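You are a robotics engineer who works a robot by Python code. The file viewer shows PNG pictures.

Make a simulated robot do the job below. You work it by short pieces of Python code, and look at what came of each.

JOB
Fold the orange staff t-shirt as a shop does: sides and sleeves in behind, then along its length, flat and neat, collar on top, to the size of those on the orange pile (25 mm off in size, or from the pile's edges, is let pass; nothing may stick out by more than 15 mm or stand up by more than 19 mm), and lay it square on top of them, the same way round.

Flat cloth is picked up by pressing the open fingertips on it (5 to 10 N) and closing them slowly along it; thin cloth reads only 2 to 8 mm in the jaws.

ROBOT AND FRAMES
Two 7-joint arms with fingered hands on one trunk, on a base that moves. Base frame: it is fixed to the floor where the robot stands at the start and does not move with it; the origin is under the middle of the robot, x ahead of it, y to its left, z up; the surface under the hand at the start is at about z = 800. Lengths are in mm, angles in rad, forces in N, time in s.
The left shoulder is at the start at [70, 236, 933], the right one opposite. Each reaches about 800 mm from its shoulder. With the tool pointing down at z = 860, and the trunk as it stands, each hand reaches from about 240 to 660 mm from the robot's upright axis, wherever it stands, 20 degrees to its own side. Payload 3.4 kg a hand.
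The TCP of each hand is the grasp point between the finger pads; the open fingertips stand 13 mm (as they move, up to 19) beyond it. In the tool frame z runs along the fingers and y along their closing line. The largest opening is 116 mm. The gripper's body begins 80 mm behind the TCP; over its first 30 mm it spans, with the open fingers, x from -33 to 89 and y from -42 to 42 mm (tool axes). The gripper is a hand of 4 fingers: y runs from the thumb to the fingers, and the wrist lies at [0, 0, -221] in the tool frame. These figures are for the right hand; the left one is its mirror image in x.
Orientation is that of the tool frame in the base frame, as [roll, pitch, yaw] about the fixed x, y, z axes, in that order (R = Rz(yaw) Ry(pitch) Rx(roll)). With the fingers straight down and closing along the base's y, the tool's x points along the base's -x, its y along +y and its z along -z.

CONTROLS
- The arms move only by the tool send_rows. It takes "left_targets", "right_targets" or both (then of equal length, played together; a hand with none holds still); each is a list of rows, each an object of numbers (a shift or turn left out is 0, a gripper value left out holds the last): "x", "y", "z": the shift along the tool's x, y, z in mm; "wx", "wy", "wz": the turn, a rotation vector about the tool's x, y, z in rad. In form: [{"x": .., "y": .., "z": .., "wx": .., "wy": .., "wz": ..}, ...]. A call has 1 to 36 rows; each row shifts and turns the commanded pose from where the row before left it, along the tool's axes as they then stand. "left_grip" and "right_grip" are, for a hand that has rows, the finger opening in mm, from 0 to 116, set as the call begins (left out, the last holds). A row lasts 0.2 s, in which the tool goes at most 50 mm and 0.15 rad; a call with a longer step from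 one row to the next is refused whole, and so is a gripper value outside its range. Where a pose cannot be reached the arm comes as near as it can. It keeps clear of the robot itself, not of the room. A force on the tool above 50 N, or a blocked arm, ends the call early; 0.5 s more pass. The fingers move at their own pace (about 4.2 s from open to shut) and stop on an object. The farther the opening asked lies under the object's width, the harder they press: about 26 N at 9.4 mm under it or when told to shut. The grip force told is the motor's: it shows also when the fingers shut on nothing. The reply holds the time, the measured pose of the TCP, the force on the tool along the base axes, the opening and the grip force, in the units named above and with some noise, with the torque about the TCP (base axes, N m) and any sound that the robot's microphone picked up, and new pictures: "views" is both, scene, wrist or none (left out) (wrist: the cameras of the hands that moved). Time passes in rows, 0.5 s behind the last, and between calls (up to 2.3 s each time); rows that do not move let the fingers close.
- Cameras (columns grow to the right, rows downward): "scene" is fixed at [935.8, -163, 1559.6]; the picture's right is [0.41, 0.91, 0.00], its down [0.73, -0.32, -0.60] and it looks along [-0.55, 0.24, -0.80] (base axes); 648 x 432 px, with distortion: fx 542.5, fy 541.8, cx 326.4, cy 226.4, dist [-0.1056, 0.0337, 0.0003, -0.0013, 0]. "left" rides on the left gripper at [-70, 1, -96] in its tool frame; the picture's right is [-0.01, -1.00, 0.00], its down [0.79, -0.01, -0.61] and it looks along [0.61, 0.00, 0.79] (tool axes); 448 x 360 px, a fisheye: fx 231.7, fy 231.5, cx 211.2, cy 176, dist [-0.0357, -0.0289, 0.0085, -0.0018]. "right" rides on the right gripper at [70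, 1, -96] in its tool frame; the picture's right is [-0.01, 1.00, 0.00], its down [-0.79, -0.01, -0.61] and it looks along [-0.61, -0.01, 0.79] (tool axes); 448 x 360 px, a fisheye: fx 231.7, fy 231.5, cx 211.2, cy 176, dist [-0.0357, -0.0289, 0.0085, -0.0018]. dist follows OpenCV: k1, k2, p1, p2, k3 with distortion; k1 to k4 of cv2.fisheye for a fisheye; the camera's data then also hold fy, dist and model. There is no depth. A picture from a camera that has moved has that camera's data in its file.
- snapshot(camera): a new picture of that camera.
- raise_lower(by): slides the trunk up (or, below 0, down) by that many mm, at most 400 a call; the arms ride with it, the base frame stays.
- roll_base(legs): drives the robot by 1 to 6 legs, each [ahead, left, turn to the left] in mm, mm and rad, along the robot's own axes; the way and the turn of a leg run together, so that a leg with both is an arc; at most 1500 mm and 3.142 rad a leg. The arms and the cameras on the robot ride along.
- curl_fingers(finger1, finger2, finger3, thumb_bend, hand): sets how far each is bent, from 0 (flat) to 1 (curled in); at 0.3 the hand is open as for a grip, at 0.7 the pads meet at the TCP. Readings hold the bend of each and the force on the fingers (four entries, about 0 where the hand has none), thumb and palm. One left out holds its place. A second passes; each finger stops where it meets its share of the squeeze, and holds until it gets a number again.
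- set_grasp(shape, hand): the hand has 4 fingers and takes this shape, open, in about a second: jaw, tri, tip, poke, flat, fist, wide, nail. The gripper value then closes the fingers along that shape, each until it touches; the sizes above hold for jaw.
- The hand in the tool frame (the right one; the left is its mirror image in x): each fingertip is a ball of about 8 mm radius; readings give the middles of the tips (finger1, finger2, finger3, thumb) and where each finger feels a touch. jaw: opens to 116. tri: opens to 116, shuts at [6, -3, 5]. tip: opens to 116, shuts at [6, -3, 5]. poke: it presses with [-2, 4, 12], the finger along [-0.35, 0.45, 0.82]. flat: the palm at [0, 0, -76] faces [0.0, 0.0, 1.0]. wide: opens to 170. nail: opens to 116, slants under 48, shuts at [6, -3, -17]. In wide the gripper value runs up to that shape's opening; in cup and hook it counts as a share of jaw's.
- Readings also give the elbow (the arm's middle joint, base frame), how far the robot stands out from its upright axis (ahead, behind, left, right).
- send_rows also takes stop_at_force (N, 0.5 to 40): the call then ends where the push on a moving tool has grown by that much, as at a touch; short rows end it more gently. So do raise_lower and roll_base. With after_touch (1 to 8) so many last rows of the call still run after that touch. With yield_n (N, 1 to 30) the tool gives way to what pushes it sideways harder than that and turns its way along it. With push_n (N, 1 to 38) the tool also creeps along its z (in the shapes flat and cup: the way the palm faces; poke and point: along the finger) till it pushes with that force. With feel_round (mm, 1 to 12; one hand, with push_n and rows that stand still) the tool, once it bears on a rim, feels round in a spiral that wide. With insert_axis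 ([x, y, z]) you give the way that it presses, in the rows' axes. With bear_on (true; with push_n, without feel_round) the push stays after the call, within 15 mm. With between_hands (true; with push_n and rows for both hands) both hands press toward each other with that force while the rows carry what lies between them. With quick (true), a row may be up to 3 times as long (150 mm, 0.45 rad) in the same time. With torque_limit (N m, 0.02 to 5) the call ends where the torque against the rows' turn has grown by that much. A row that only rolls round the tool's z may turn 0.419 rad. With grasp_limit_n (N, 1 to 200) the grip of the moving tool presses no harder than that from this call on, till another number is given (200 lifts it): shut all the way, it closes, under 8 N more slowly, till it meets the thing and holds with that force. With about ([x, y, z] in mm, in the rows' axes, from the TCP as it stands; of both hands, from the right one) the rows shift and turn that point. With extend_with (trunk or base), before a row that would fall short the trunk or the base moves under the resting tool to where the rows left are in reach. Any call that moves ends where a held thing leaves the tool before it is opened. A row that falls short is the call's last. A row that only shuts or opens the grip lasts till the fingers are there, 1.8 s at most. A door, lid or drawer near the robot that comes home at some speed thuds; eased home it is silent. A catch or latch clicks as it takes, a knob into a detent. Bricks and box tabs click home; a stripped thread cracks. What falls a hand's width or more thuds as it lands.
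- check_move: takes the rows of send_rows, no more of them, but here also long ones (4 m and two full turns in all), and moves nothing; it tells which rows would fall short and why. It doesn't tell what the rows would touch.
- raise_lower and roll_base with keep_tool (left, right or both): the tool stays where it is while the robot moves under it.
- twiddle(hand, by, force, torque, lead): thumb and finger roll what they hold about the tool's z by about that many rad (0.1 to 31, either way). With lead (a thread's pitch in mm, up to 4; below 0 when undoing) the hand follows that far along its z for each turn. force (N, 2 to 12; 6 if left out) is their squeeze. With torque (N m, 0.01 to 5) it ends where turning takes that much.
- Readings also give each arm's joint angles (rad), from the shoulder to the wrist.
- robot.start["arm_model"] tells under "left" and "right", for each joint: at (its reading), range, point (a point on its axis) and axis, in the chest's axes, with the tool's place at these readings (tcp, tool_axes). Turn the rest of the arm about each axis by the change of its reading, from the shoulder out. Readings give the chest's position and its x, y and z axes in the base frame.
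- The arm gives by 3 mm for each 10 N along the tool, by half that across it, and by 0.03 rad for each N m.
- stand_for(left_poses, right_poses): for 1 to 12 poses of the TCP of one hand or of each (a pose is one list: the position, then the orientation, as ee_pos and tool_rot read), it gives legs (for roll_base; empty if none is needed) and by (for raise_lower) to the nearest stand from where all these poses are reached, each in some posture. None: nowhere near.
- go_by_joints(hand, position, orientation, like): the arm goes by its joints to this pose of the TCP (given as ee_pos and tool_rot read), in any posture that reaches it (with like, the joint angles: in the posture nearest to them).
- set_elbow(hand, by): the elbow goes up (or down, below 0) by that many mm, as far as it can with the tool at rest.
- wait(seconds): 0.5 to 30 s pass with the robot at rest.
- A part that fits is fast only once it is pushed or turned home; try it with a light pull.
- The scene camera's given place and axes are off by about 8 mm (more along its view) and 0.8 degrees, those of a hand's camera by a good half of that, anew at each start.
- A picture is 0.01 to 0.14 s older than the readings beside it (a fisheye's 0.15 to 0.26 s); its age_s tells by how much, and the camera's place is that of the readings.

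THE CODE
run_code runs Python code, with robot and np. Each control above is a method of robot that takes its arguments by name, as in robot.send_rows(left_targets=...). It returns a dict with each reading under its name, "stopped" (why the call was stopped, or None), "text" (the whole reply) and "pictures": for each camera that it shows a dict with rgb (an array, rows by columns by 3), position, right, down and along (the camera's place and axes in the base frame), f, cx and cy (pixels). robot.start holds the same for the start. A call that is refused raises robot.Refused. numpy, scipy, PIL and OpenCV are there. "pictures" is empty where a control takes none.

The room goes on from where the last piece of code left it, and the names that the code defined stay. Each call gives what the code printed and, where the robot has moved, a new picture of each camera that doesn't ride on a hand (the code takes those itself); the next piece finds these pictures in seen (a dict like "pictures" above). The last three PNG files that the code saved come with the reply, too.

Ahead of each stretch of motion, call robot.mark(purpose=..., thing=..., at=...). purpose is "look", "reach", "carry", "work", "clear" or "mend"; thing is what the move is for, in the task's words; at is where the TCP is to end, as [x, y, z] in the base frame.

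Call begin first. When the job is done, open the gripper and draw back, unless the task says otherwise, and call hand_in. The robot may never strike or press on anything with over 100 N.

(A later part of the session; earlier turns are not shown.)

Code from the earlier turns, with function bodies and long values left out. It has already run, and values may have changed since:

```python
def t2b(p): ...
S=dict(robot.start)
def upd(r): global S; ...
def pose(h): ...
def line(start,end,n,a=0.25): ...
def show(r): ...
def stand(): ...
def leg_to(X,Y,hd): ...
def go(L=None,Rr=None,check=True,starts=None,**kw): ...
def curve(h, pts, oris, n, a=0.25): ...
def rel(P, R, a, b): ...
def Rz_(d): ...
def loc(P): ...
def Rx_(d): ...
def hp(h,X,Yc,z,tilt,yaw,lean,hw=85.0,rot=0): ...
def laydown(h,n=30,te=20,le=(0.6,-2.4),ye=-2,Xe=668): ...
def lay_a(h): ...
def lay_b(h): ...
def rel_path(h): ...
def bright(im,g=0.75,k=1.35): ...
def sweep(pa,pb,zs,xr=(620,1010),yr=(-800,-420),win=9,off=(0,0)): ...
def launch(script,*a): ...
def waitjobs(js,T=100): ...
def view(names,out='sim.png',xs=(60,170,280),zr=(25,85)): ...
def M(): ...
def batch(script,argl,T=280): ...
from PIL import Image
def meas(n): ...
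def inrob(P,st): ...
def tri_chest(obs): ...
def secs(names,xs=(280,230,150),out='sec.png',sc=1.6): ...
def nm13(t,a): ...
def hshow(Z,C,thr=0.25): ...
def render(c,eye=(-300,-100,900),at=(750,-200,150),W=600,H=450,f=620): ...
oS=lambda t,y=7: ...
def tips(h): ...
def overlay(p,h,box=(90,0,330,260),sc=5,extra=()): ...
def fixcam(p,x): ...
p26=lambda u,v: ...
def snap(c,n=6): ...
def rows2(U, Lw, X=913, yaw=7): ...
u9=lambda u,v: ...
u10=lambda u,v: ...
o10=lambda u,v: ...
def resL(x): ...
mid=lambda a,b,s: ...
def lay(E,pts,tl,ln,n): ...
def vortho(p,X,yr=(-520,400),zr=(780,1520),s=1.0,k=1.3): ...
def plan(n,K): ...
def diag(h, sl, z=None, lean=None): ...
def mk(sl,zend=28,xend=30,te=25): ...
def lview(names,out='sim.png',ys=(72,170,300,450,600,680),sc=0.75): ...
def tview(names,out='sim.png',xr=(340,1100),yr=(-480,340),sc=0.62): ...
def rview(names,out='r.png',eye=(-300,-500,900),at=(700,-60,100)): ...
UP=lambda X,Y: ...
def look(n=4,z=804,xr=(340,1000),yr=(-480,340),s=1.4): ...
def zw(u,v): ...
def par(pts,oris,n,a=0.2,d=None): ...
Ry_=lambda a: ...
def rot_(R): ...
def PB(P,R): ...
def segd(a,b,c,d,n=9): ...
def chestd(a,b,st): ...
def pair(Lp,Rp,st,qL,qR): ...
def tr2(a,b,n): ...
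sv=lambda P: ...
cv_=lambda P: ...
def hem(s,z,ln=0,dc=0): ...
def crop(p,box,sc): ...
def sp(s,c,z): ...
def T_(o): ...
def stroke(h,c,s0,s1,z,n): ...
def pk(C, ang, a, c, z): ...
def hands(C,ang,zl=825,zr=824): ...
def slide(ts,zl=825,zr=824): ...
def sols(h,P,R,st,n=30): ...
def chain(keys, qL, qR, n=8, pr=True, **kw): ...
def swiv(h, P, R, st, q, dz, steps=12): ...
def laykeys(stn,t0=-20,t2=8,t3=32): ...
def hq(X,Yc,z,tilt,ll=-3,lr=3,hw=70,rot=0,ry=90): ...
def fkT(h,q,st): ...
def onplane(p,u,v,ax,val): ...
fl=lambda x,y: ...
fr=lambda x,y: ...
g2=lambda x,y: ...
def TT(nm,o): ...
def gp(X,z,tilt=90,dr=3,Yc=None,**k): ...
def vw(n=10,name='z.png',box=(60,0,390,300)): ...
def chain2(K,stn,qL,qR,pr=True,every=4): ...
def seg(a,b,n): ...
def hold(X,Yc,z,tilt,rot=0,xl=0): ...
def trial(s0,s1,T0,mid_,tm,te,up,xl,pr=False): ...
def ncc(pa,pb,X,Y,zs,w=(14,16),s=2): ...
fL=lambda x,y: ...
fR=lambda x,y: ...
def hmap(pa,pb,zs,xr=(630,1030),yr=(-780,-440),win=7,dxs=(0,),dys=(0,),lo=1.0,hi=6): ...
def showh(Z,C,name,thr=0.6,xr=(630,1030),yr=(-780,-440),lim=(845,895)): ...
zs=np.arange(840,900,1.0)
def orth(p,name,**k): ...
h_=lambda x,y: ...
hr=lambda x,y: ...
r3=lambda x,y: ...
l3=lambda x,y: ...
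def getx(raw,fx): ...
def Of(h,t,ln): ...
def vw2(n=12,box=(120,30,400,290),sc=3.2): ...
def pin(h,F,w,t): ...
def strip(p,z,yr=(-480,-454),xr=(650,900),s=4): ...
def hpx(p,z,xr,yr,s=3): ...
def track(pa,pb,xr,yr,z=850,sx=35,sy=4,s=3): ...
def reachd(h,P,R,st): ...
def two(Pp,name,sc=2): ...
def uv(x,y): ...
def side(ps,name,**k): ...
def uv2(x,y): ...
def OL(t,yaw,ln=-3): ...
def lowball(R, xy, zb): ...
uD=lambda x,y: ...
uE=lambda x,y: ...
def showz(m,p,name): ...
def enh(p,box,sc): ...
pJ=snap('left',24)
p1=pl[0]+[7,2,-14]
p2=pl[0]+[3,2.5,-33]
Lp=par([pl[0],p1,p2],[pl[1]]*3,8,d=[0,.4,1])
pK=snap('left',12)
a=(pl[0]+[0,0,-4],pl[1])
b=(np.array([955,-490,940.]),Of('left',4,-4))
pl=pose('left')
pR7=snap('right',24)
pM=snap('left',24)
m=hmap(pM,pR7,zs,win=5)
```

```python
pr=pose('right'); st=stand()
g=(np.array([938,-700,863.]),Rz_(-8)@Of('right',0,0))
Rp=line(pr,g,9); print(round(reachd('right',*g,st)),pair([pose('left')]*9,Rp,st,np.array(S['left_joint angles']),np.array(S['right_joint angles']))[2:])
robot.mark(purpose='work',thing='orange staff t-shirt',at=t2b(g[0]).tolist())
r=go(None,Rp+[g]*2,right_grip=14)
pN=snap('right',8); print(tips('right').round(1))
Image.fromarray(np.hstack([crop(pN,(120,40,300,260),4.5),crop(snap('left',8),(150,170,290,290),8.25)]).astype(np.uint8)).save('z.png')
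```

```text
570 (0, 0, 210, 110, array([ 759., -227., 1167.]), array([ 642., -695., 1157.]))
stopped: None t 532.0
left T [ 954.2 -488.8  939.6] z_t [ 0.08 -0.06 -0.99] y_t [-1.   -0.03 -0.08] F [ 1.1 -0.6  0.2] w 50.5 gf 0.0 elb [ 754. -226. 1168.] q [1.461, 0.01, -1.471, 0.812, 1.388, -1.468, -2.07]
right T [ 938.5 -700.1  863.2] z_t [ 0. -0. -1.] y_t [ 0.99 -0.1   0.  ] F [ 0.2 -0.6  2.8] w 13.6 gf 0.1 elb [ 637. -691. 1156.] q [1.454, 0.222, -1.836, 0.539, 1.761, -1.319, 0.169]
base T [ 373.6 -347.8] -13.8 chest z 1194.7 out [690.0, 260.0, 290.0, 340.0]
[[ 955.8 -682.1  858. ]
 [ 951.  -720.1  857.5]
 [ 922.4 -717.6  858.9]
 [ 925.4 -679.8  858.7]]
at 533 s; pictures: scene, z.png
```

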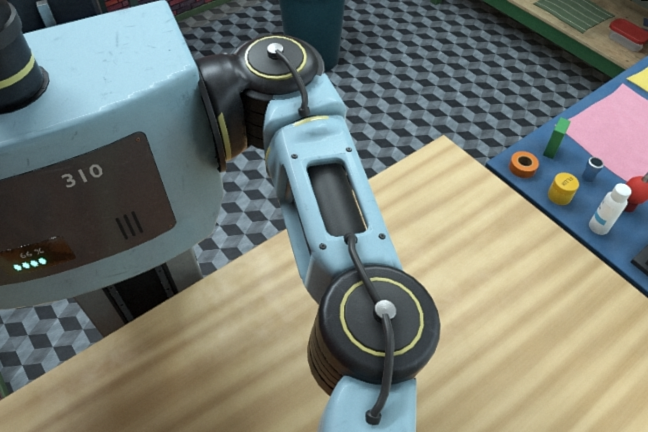

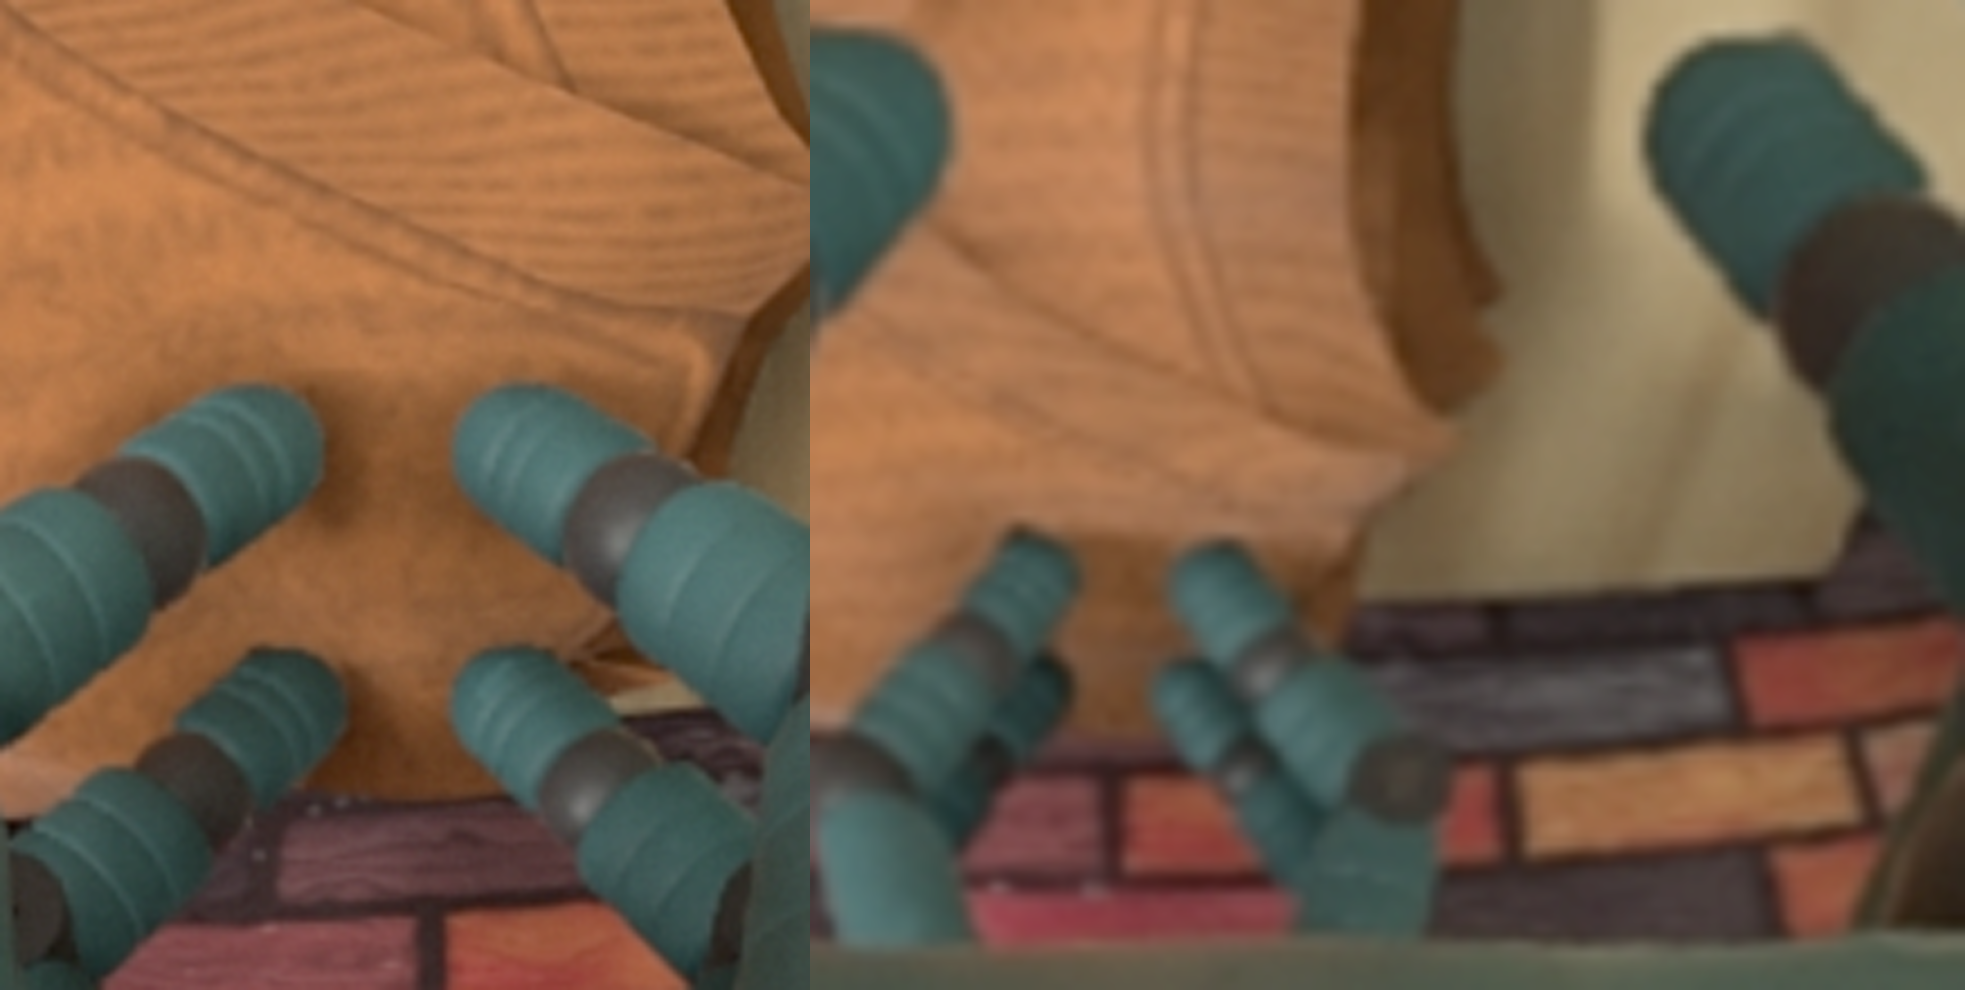

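```python
pl,pr=pose('left'),pose('right'); st=stand()
a=(np.array([945,-505,1010.]),Of('left',2,-2)); b=(np.array([942,-690,1010.]),Of('right',0,0))
b1=(pr[0]+[0,1,26],pr[1])
Rp=line(pr,b1,3,a=0)+line(b1,b,8,a=0.2); Lp=line(pl,a,11)
print(round(reachd('left',*a,st)),round(reachd('right',*b,st)),pair(Lp,Rp,st,np.array(S['left_joint angles']),np.array(S['right_joint angles']))[2:])
robot.mark(purpose='clear',thing='orange staff t-shirt',at=t2b(b[0]).tolist())
r=go(Lp[:3],Rp[:3])
r=go(line(pose('left'),a,8),line(pose('right'),b,8),left_grip=116,right_grip=116)
PA={c:snap(c,24) for c in('left','right')}
side([PA['left'],PA['right']],'a.png',z=860,xr=(600,1040),yr=(-800,-420),s=2.3,grid=50)
m=hmap(PA['left'],PA['right'],zs); showh(m[3],m[4],'b.png',thr=0.55)
```

```text
567 562 (0, 0, 185, 100, array([ 746., -262., 1204.]), array([ 638., -707., 1227.]))
stopped: None t 534.0
left T [ 952.6 -492.6  953.5] z_t [ 0.07 -0.06 -1.  ] y_t [-1.   -0.03 -0.07] F [ 0.8 -0.1 -0.3] w 50.5 gf 0.0 elb [ 753. -232. 1174.] q [1.485, -0.014, -1.457, 0.782, 1.396, -1.503, -2.079]
right T [ 937.8 -699.   888.5] z_t [ 0.  0. -1.] y_t [ 0.99 -0.1   0.  ] F [-0.3 -0.7 -0.6] w 13.6 gf 0.1 elb [ 634. -703. 1170.] q [1.506, 0.269, -1.822, 0.635, 1.751, -1.358, 0.215]
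base T [ 373.6 -347.8] -13.8 chest z 1194.6 out [690.0, 260.0, 290.0, 350.0]
stopped: None t 536.0
left T [ 945.7 -504.9 1010. ] z_t [ 0.04 -0.04 -1.  ] y_t [-1.   -0.03 -0.03] F [0.5 0.1 0.1] w 115.9 gf 0.1 elb [ 741. -259. 1205.] q [1.595, -0.12, -1.424, 0.623, 1.457, -1.62, -2.129]
right T [ 941.9 -690.1 1010.7] z_t [-0. -0. -1.] y_t [ 1.    0.03 -0.  ] F [-0.3 -0.4  0.1] w 115.9 gf 0.0 elb [ 634. -701. 1229.] q [1.726, 0.264, -1.817, 0.661, 1.82, -1.564, 0.105]
base T [ 373.6 -347.8] -13.8 chest z 1194.2 out [720.0, 260.0, 290.0, 350.0]
at 536 s; pictures: scene, a.png, b.png
```

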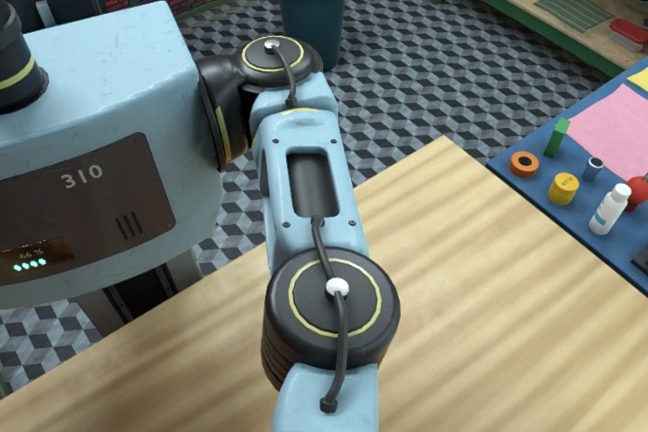

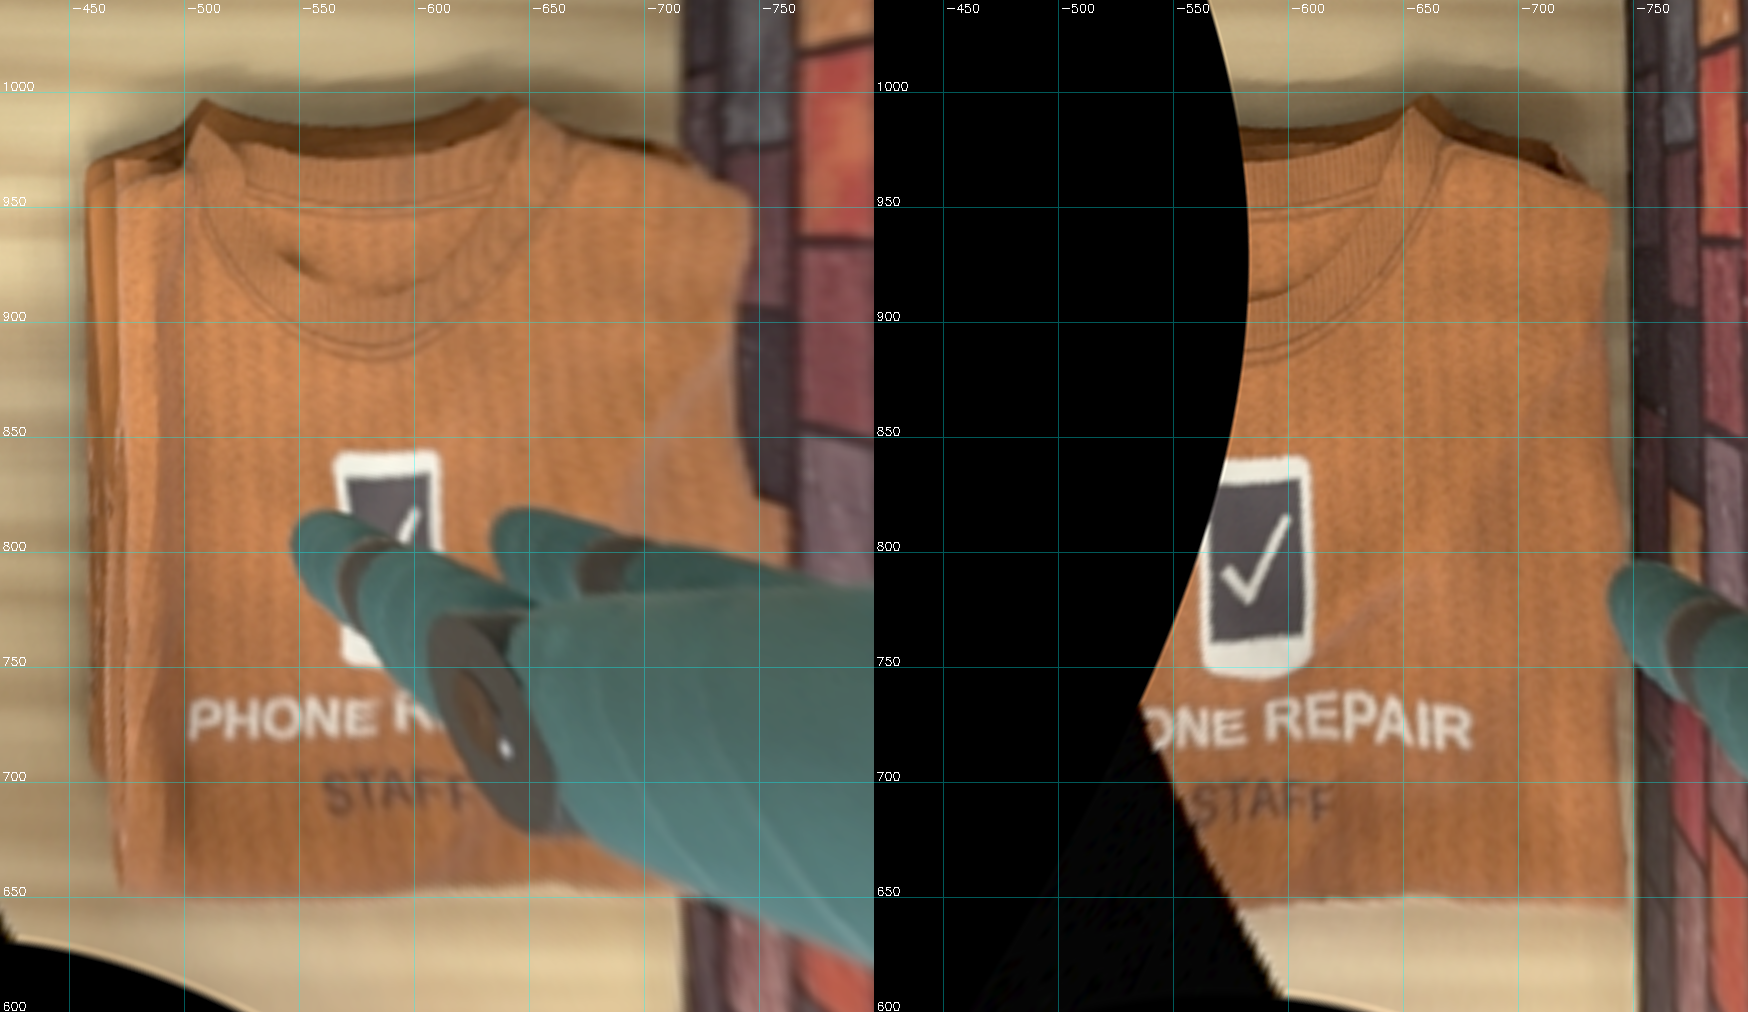

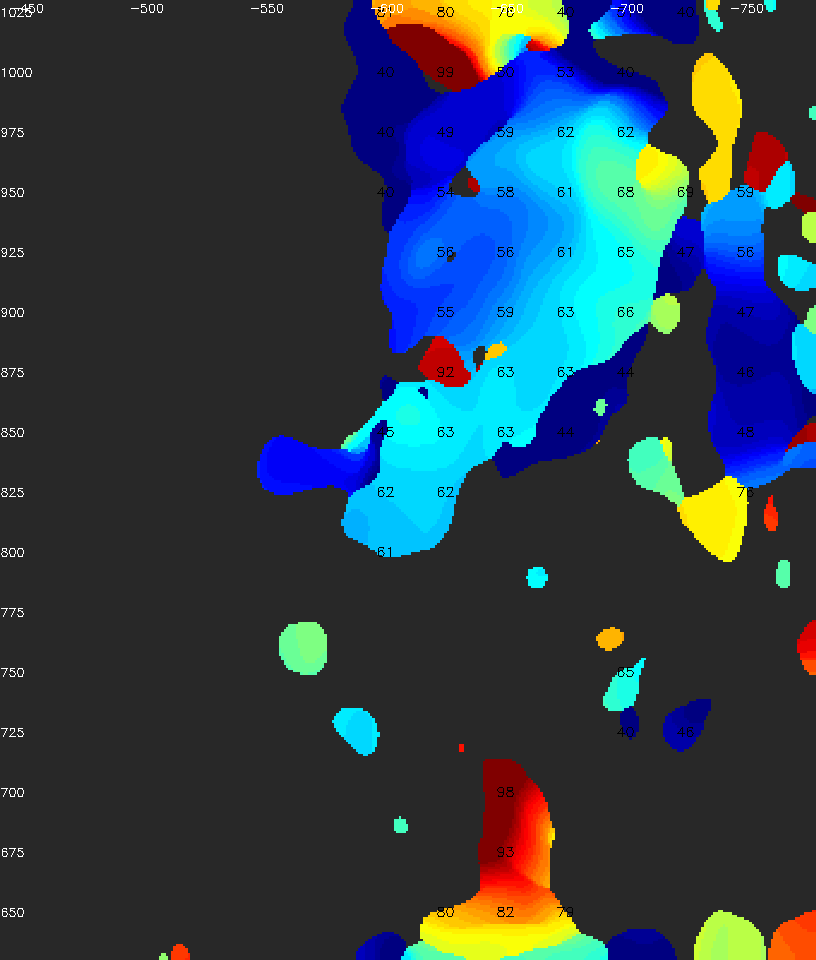

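```python
st=stand(); tgt=(225,-255,st[2])
robot.mark(purpose='clear',thing='orange staff t-shirt',at=t2b(rel(*pose('right'),st,(*tgt,st[3]))[0]).tolist())
r=upd(robot.roll_base(legs=[leg_to(*tgt)])); show(r)
PB={c:snap(c,30) for c in('left','right')}
side([PB['left'],PB['right']],'a.png',z=860,xr=(600,1040),yr=(-800,-420),s=2.3,grid=50)
m=hmap(PB['left'],PB['right'],zs,dxs=(-3,-1.5,0,1.5,3) if False else (-3,-1,1,3)); print(m[:3]); showh(m[3],m[4],'b.png',thr=0.55)
m2=hmap(PA['right'],PB['right'],zs); showh(m2[3],m2[4],'c.png',thr=0.55)
```

```text
stopped: None t 538.2
left T [ 797.5 -411.1 1009.6] z_t [ 0.03 -0.03 -1.  ] y_t [-1.   -0.03 -0.03] F [ 0.6 -0.  -0.1] w 115.9 gf 0.1 elb [ 591. -167. 1205.] q [1.597, -0.133, -1.424, 0.602, 1.457, -1.623, -2.138]
right T [ 794.4 -595.6 1009.8] z_t [-0. -0. -1.] y_t [ 1.    0.03 -0.  ] F [ 0.1 -0.8 -0.4] w 115.9 gf 0.0 elb [ 485. -607. 1229.] q [1.726, 0.264, -1.817, 0.661, 1.82, -1.564, 0.105]
base T [ 223.  -253.7] -14.1 chest z 1194.2 out [720.0, 260.0, 290.0, 350.0]
(np.float32(0.6894139), -1, 0)
at 538 s; pictures: scene, a.png, b.png, c.png
```

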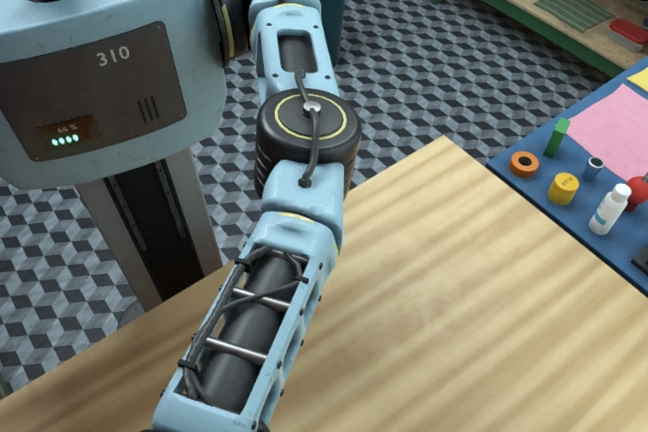

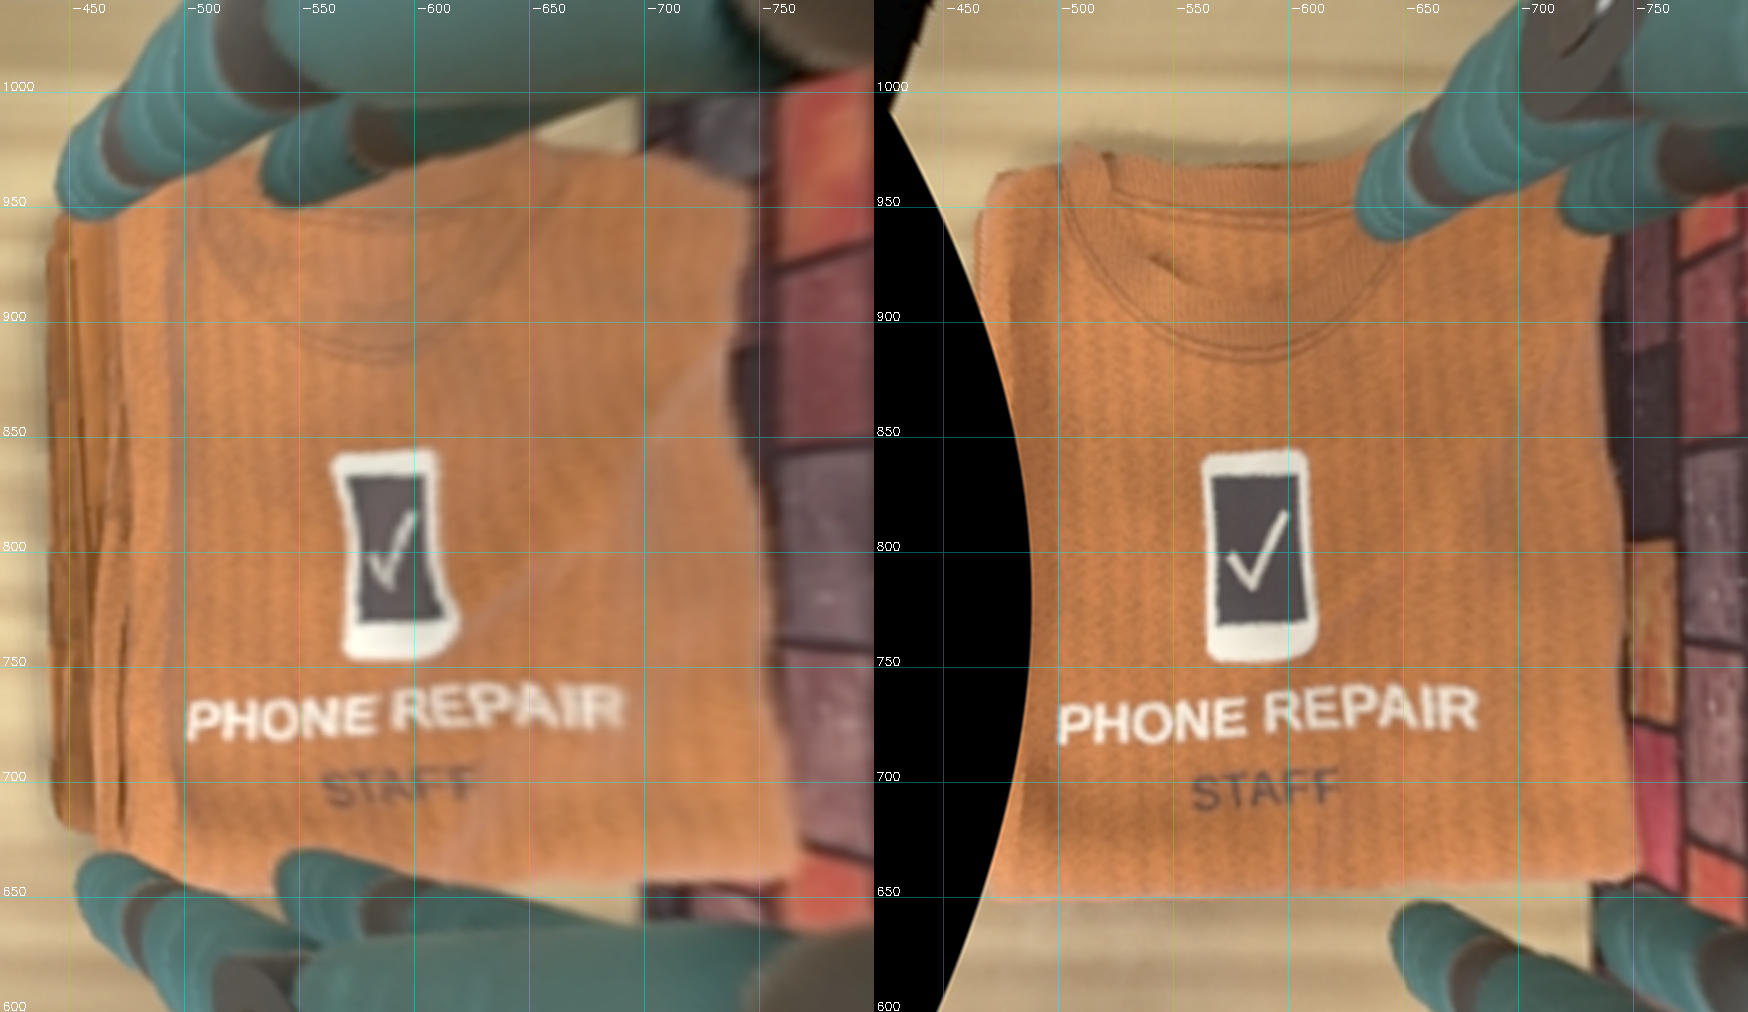

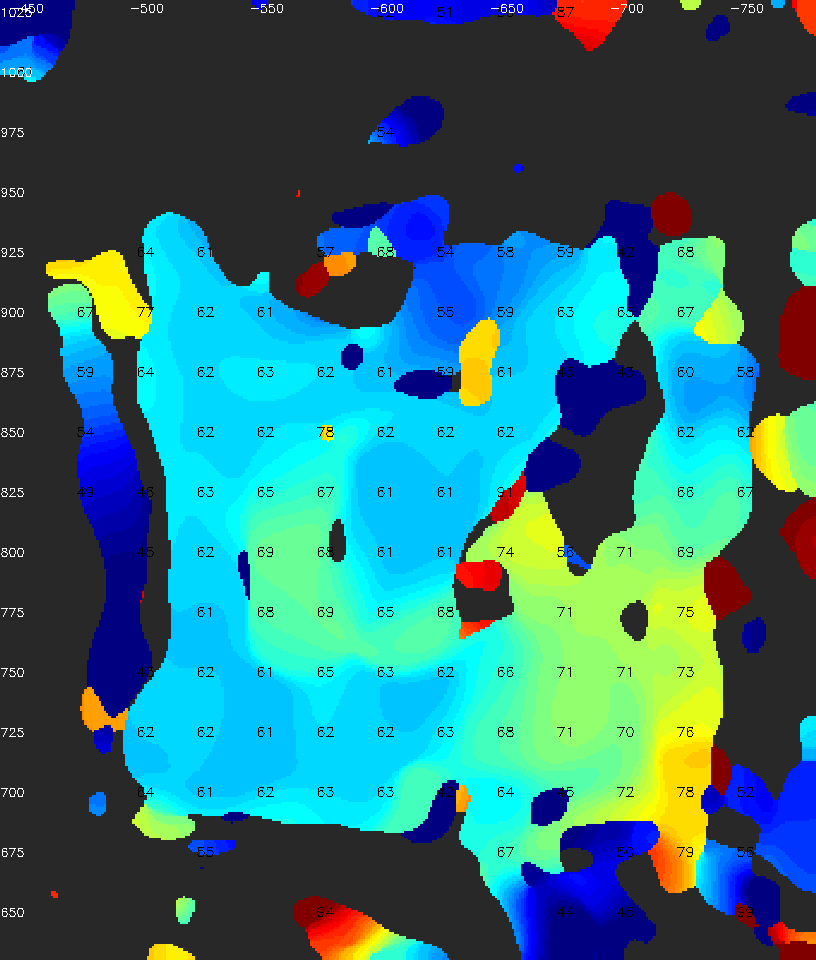

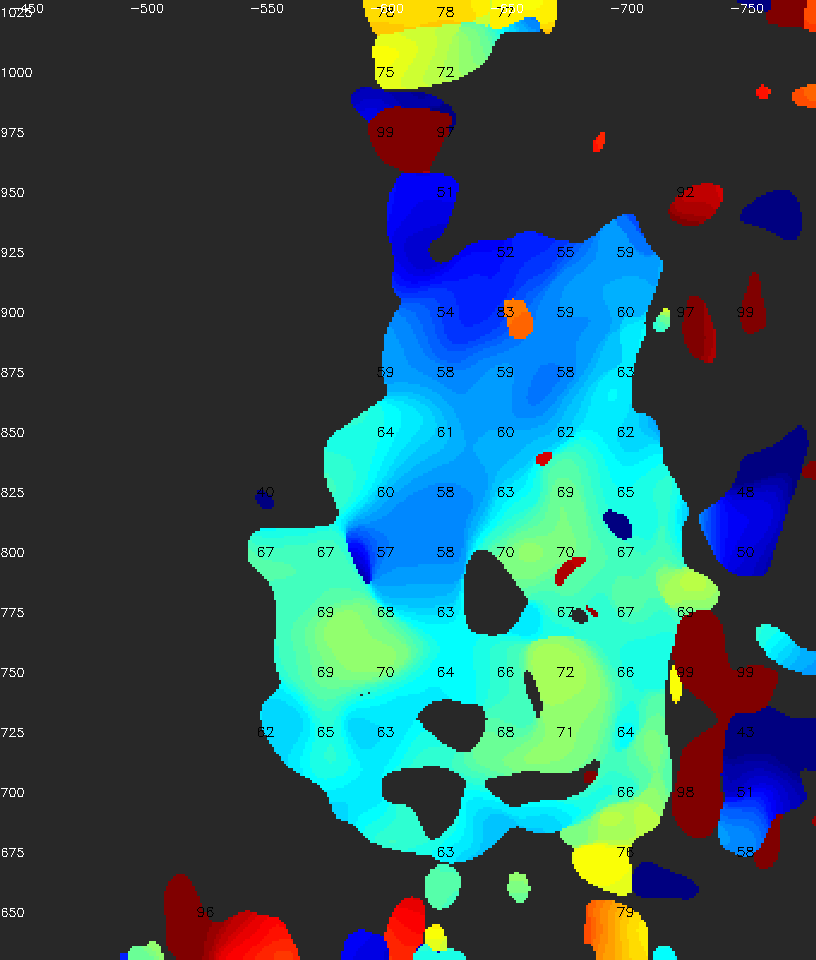

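```python
pr=pose('right'); st=stand()
g=(np.array([752,-706,874.]),Of('right',1,0))
Rp=curve('right',[pr[0],[757,-698,935],g[0]],[pr[1],g[1],g[1]],14)
qL_,qR_=np.array(S['left_joint angles']),np.array(S['right_joint angles'])
els=[pair([pose('left')]*k,Rp[:k],st,qL_,qR_)[-1] for k in(4,7,10,14)]; print(round(reachd('right',*g,st)),els)
if min(e[1] for e in els)>-712:
    robot.mark(purpose='work',thing='orange staff t-shirt',at=t2b(g[0]-[0,0,12]).tolist())
    r=go(None,Rp,right_grip=26)
    pr=pose('right'); a=(pr[0]+[0,0,-8],pr[1])
    r=go(None,line(pr,a,3)+[a]*6,push_n=10,check=False)
    print(tips('right').round(1))
    pO=snap('left',12); orth(pO,'a.png',z=860,xr=(600,1040),yr=(-800,-420),s=2.3,grid=50)
```

```text
559 [array([ 473., -639., 1222.]), array([ 457., -665., 1209.]), array([ 452., -673., 1190.]), array([ 455., -667., 1168.])]
stopped: None t 542.1
left T [ 796.8 -411.  1010.1] z_t [ 0.03 -0.03 -1.  ] y_t [-1.   -0.03 -0.03] F [ 0.8 -0.1 -0.1] w 115.9 gf 0.0 elb [ 591. -167. 1206.] q [1.595, -0.131, -1.422, 0.604, 1.454, -1.623, -2.136]
right T [ 751.9 -705.5  874.7] z_t [ 0.02 -0.   -1.  ] y_t [1.   0.03 0.02] F [-0.4 -0.6  1.2] w 25.4 gf 0.1 elb [ 450. -669. 1169.] q [1.497, 0.524, -1.831, 0.759, 1.742, -1.302, -0.052]
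base T [ 223.  -253.7] -14.1 chest z 1194.9 out [680.0, 260.0, 290.0, 410.0]
stopped: None t 544.2
left T [ 796.1 -410.3 1010.3] z_t [ 0.03 -0.04 -1.  ] y_t [-1.   -0.03 -0.03] F [ 0.8 -0.1  0.1] w 115.9 gf 0.1 elb [ 591. -168. 1206.] q [1.595, -0.134, -1.422, 0.597, 1.454, -1.621, -2.14]
right T [ 752.  -705.8  862. ] z_t [ 0.02 -0.   -1.  ] y_t [1.   0.03 0.02] F [ 0.2 -0.8  9.6] w 27.0 gf 0.1 elb [ 453. -664. 1161.] q [1.463, 0.501, -1.82, 0.71, 1.737, -1.285, -0.075]
base T [ 223.  -253.7] -14.1 chest z 1194.9 out [680.0, 260.0, 290.0, 410.0]
[[ 772.6 -685.7  858.5]
 [ 774.1 -723.5  858.4]
 [ 731.3 -726.3  856.5]
 [ 730.3 -687.   858.3]]
at 544 s; pictures: scene, a.png
```

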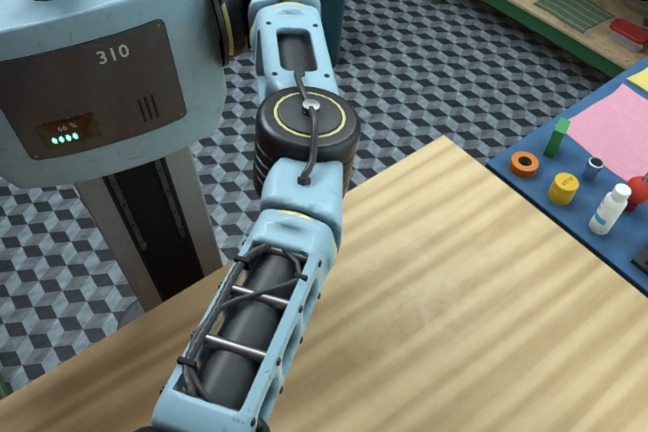

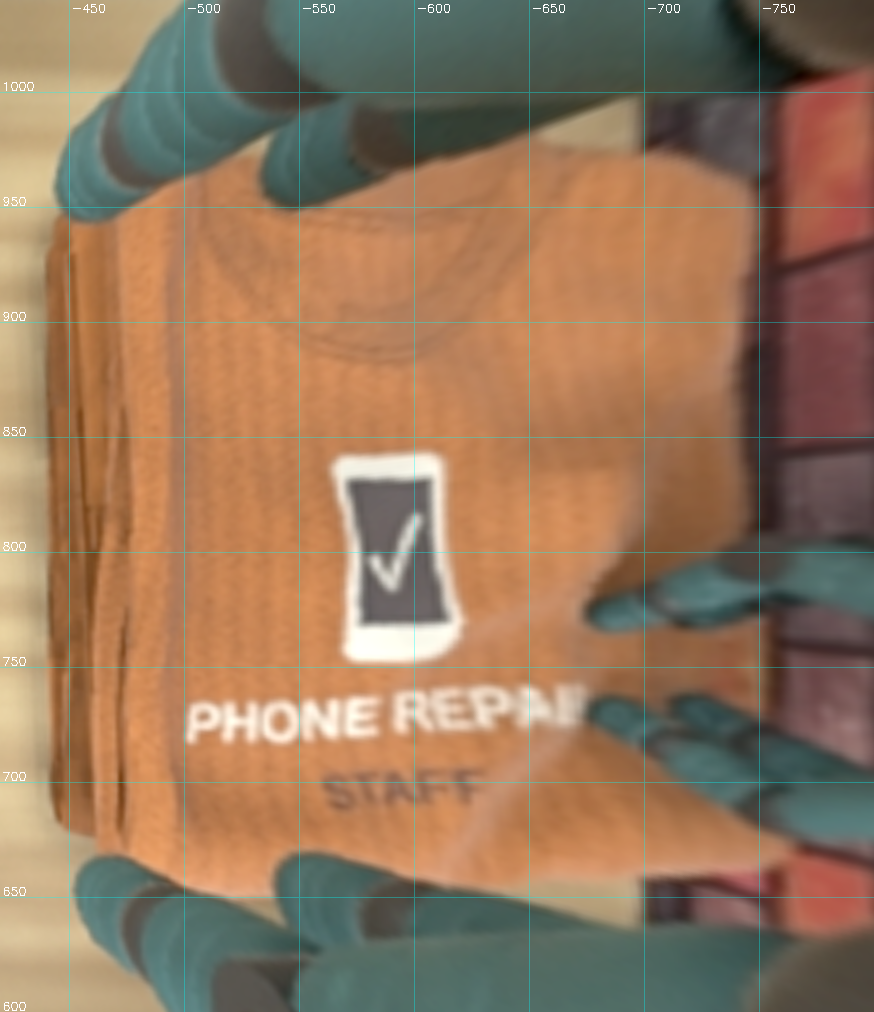

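```python
pr=pose('right'); st=stand()
g=(np.array([712,-708,872.]),Of('right',1.5,-1))
up=pr[0]+[-4,0,30]
qL_,qR_=np.array(S['left_joint angles']),np.array(S['right_joint angles'])
R1=line(pr,(up,pr[1]),4); R2=par([up,[725,-707,897],g[0]],[pr[1],g[1],g[1]],7)
Rp=R1+R2
els=[pair([pose('left')]*k,Rp[:k],st,qL_,qR_)[-1] for k in(4,7,9,11)]; print(round(reachd('right',*g,st)),els)
if min(e[1] for e in els)>-714:
    robot.mark(purpose='work',thing='orange staff t-shirt',at=t2b(g[0]-[0,0,10]).tolist())
    r=go(None,R1); r=go(None,R2,starts={'right':R1[-1]},right_grip=64)
    pr=pose('right'); a=(pr[0]+[0,0,-7],pr[1])
    r=go(None,line(pr,a,3)+[a]*6,push_n=10,check=False)
    print(tips('right').round(1))
    pO=snap('left',12); orth(pO,'a.png',z=860,xr=(600,1040),yr=(-800,-420),s=2.3,grid=50)
    Image.fromarray(crop(snap('right',8),(40,40,340,290),3.5).astype(np.uint8)).save('z.png')
```

```text
521 [array([ 448., -676., 1176.]), array([ 425., -701., 1186.]), array([ 416., -710., 1185.]), array([ 414., -711., 1178.])]
stopped: None t 545.3
left T [ 796.9 -410.9 1010.2] z_t [ 0.03 -0.03 -1.  ] y_t [-1.   -0.03 -0.03] F [ 0.2 -0.  -0.1] w 115.9 gf 0.1 elb [ 591. -167. 1206.] q [1.595, -0.131, -1.422, 0.602, 1.456, -1.623, -2.138]
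right T [ 747.6 -706.3  888. ] z_t [ 0.02 -0.   -1.  ] y_t [1.   0.03 0.02] F [ 0.1 -0.3 -0.4] w 25.7 gf 0.0 elb [ 443. -678. 1176.] q [1.52, 0.567, -1.81, 0.831, 1.716, -1.326, -0.023]
base T [ 223.  -253.7] -14.1 chest z 1194.9 out [680.0, 260.0, 290.0, 420.0]
stopped: None t 547.3
left T [ 796.6 -410.8 1010.2] z_t [ 0.03 -0.03 -1.  ] y_t [-1.   -0.03 -0.03] F [ 0.5 -0.1  0.5] w 115.9 gf 0.0 elb [ 591. -167. 1206.] q [1.595, -0.133, -1.422, 0.6, 1.454, -1.621, -2.138]
right T [ 711.5 -708.1  869.5] z_t [ 0.03 -0.01 -1.  ] y_t [1.   0.04 0.03] F [ 0.2 -1.   3.2] w 63.5 gf 0.0 elb [ 409. -712. 1175.] q [1.513, 0.742, -1.826, 1.115, 1.646, -1.262, 0.096]
base T [ 223.  -253.7] -14.1 chest z 1194.9 out [680.0, 260.0, 290.0, 470.0]
stopped: None t 549.8
left T [ 796.2 -410.2 1010.4] z_t [ 0.03 -0.04 -1.  ] y_t [-1.   -0.03 -0.03] F [ 0.6 -0.2  0.4] w 115.9 gf 0.0 elb [ 591. -168. 1206.] q [1.595, -0.134, -1.422, 0.595, 1.454, -1.621, -2.142]
right T [ 710.9 -708.2  862.5] z_t [ 0.02 -0.01 -1.  ] y_t [1.   0.04 0.02] F [ 0.4 -1.7 10.2] w 64.2 gf 0.3 elb [ 411. -711. 1171.] q [1.496, 0.731, -1.824, 1.096, 1.644, -1.251, 0.086]
base T [ 223.  -253.7] -14.1 chest z 1195.0 out [680.0, 260.0, 290.0, 460.0]
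[[ 750.8 -687.7  857.9]
 [ 751.3 -726.1  859.2]
 [ 671.5 -728.8  857.2]
 [ 670.5 -690.6  856.5]]
at 550 s; pictures: scene, a.png, z.png
```

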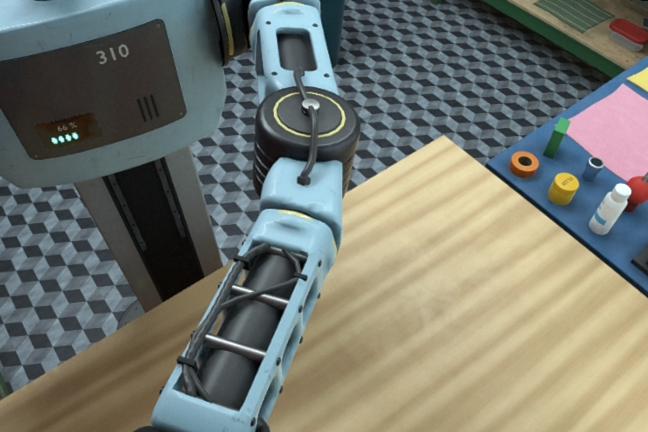

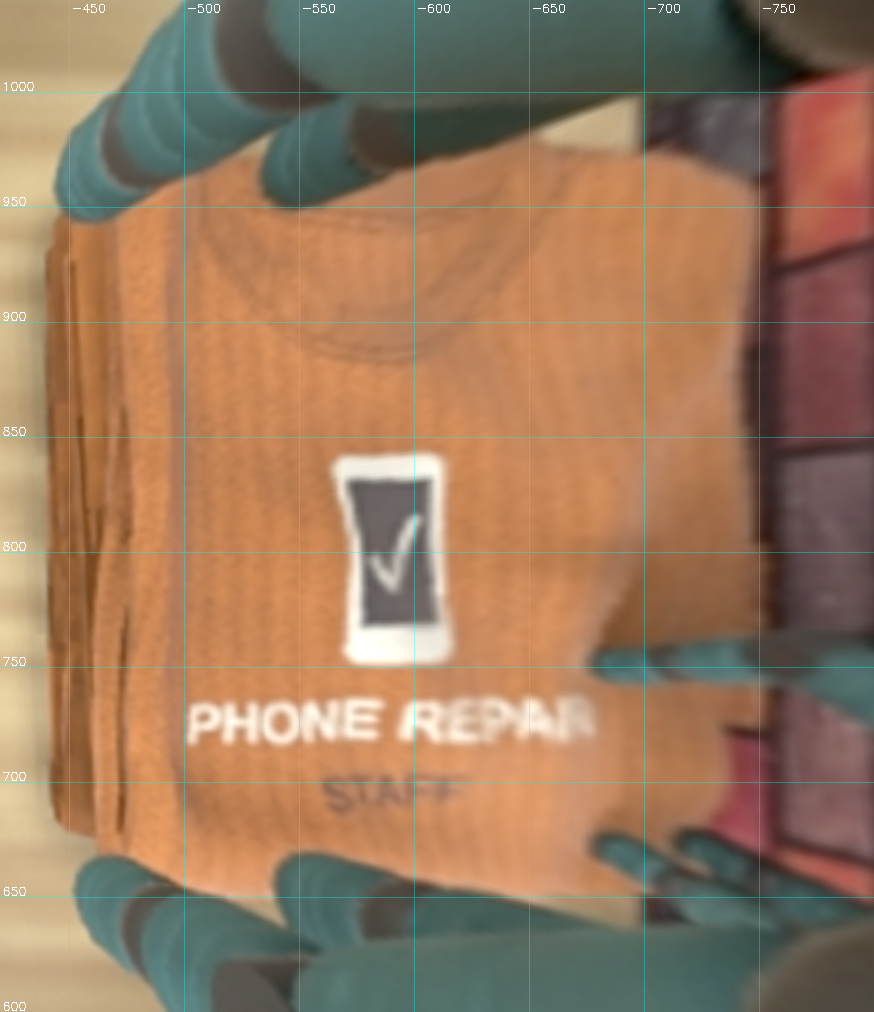

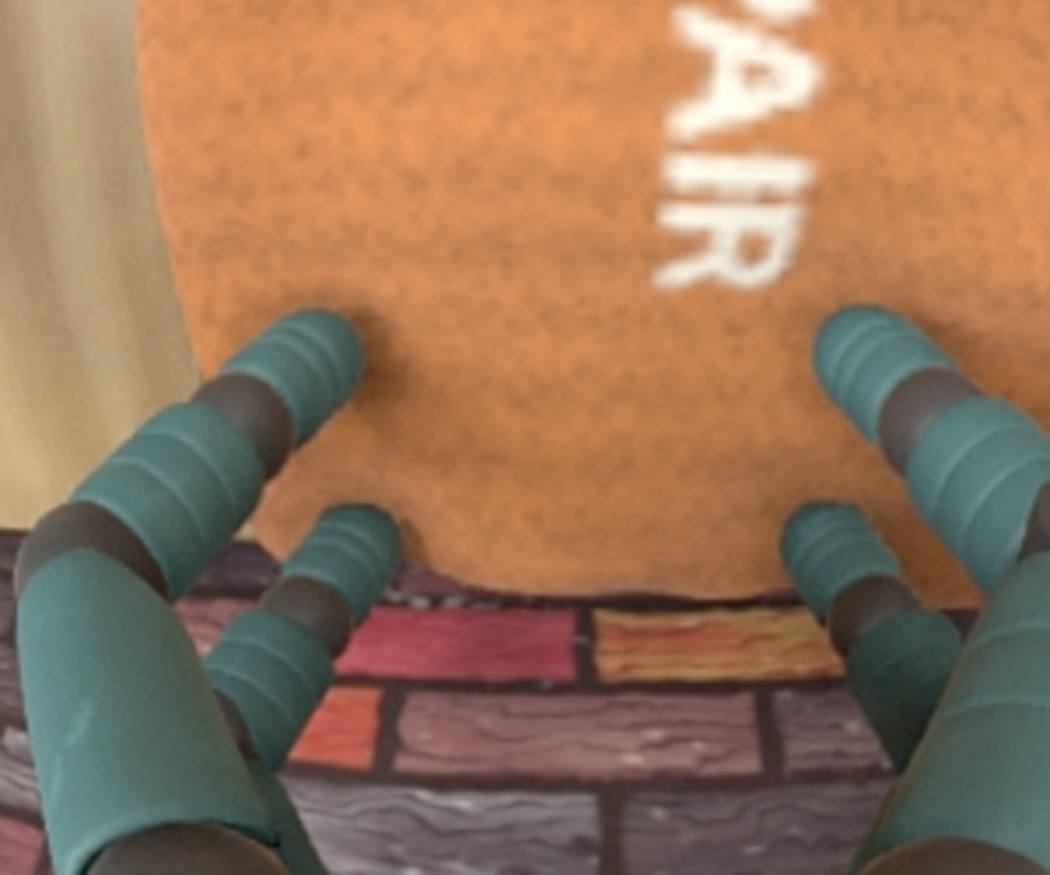

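```python
pr=pose('right'); st=stand()
up=(pr[0]+[2,2,36],pr[1]); b=(np.array([790,-590,1010.]),Of('right',0,0))
R1=line(pr,up,4,a=0); R2=line(up,b,10,a=0.2)
qL_,qR_=np.array(S['left_joint angles']),np.array(S['right_joint angles'])
els=[pair([pose('left')]*k,(R1+R2)[:k],st,qL_,qR_)[-1] for k in(4,6,9,14)]; print(els)
robot.mark(purpose='clear',thing='orange staff t-shirt',at=t2b(b[0]).tolist())
if min(e[1] for e in els)>-718:
    r=go(None,R1); r=go(None,line(pose('right'),b,10,a=0.2),right_grip=116)
    PC={c:snap(c,30) for c in('left','right')}
    side([PC['left'],PC['right']],'a.png',z=860,xr=(600,1040),yr=(-800,-420),s=2.3,grid=50)
    m=hmap(PC['left'],PC['right'],zs,dxs=(-3,-2,-1,0,1)); print(m[:3]); showh(m[3],m[4],'b.png',thr=0.55)
```

```text
[array([ 410., -714., 1186.]), array([ 419., -707., 1191.]), array([ 447., -678., 1206.]), array([ 486., -614., 1224.])]
stopped: None t 551.2
left T [ 797.  -411.  1010.1] z_t [ 0.03 -0.03 -1.  ] y_t [-1.   -0.03 -0.03] F [ 0.9 -0.3  0.6] w 115.9 gf 0.0 elb [ 591. -167. 1206.] q [1.595, -0.131, -1.422, 0.602, 1.456, -1.623, -2.138]
right T [ 713.3 -706.1  895. ] z_t [ 0.03 -0.01 -1.  ] y_t [1.   0.04 0.03] F [-0.4 -0.7  0.4] w 64.8 gf 0.1 elb [ 407. -715. 1184.] q [1.552, 0.757, -1.798, 1.152, 1.635, -1.318, 0.112]
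base T [ 223.  -253.7] -14.1 chest z 1194.9 out [680.0, 260.0, 290.0, 470.0]
stopped: None t 553.8
left T [ 796.9 -410.8 1010.1] z_t [ 0.03 -0.03 -1.  ] y_t [-1.   -0.03 -0.03] F [ 0.3 -0.4  0.7] w 115.9 gf 0.1 elb [ 591. -167. 1206.] q [1.595, -0.133, -1.422, 0.604, 1.456, -1.623, -2.136]
right T [ 790.6 -590.2 1011.2] z_t [ 0.  0. -1.] y_t [1.   0.03 0.  ] F [-0.1 -1.3 -0.1] w 115.0 gf 0.0 elb [ 482. -616. 1225.] q [1.7, 0.3, -1.723, 0.733, 1.737, -1.581, 0.155]
base T [ 223.  -253.7] -14.1 chest z 1194.6 out [710.0, 260.0, 290.0, 360.0]
(np.float32(0.7084787), 0, 0)
at 554 s; pictures: scene, a.png, b.png
```

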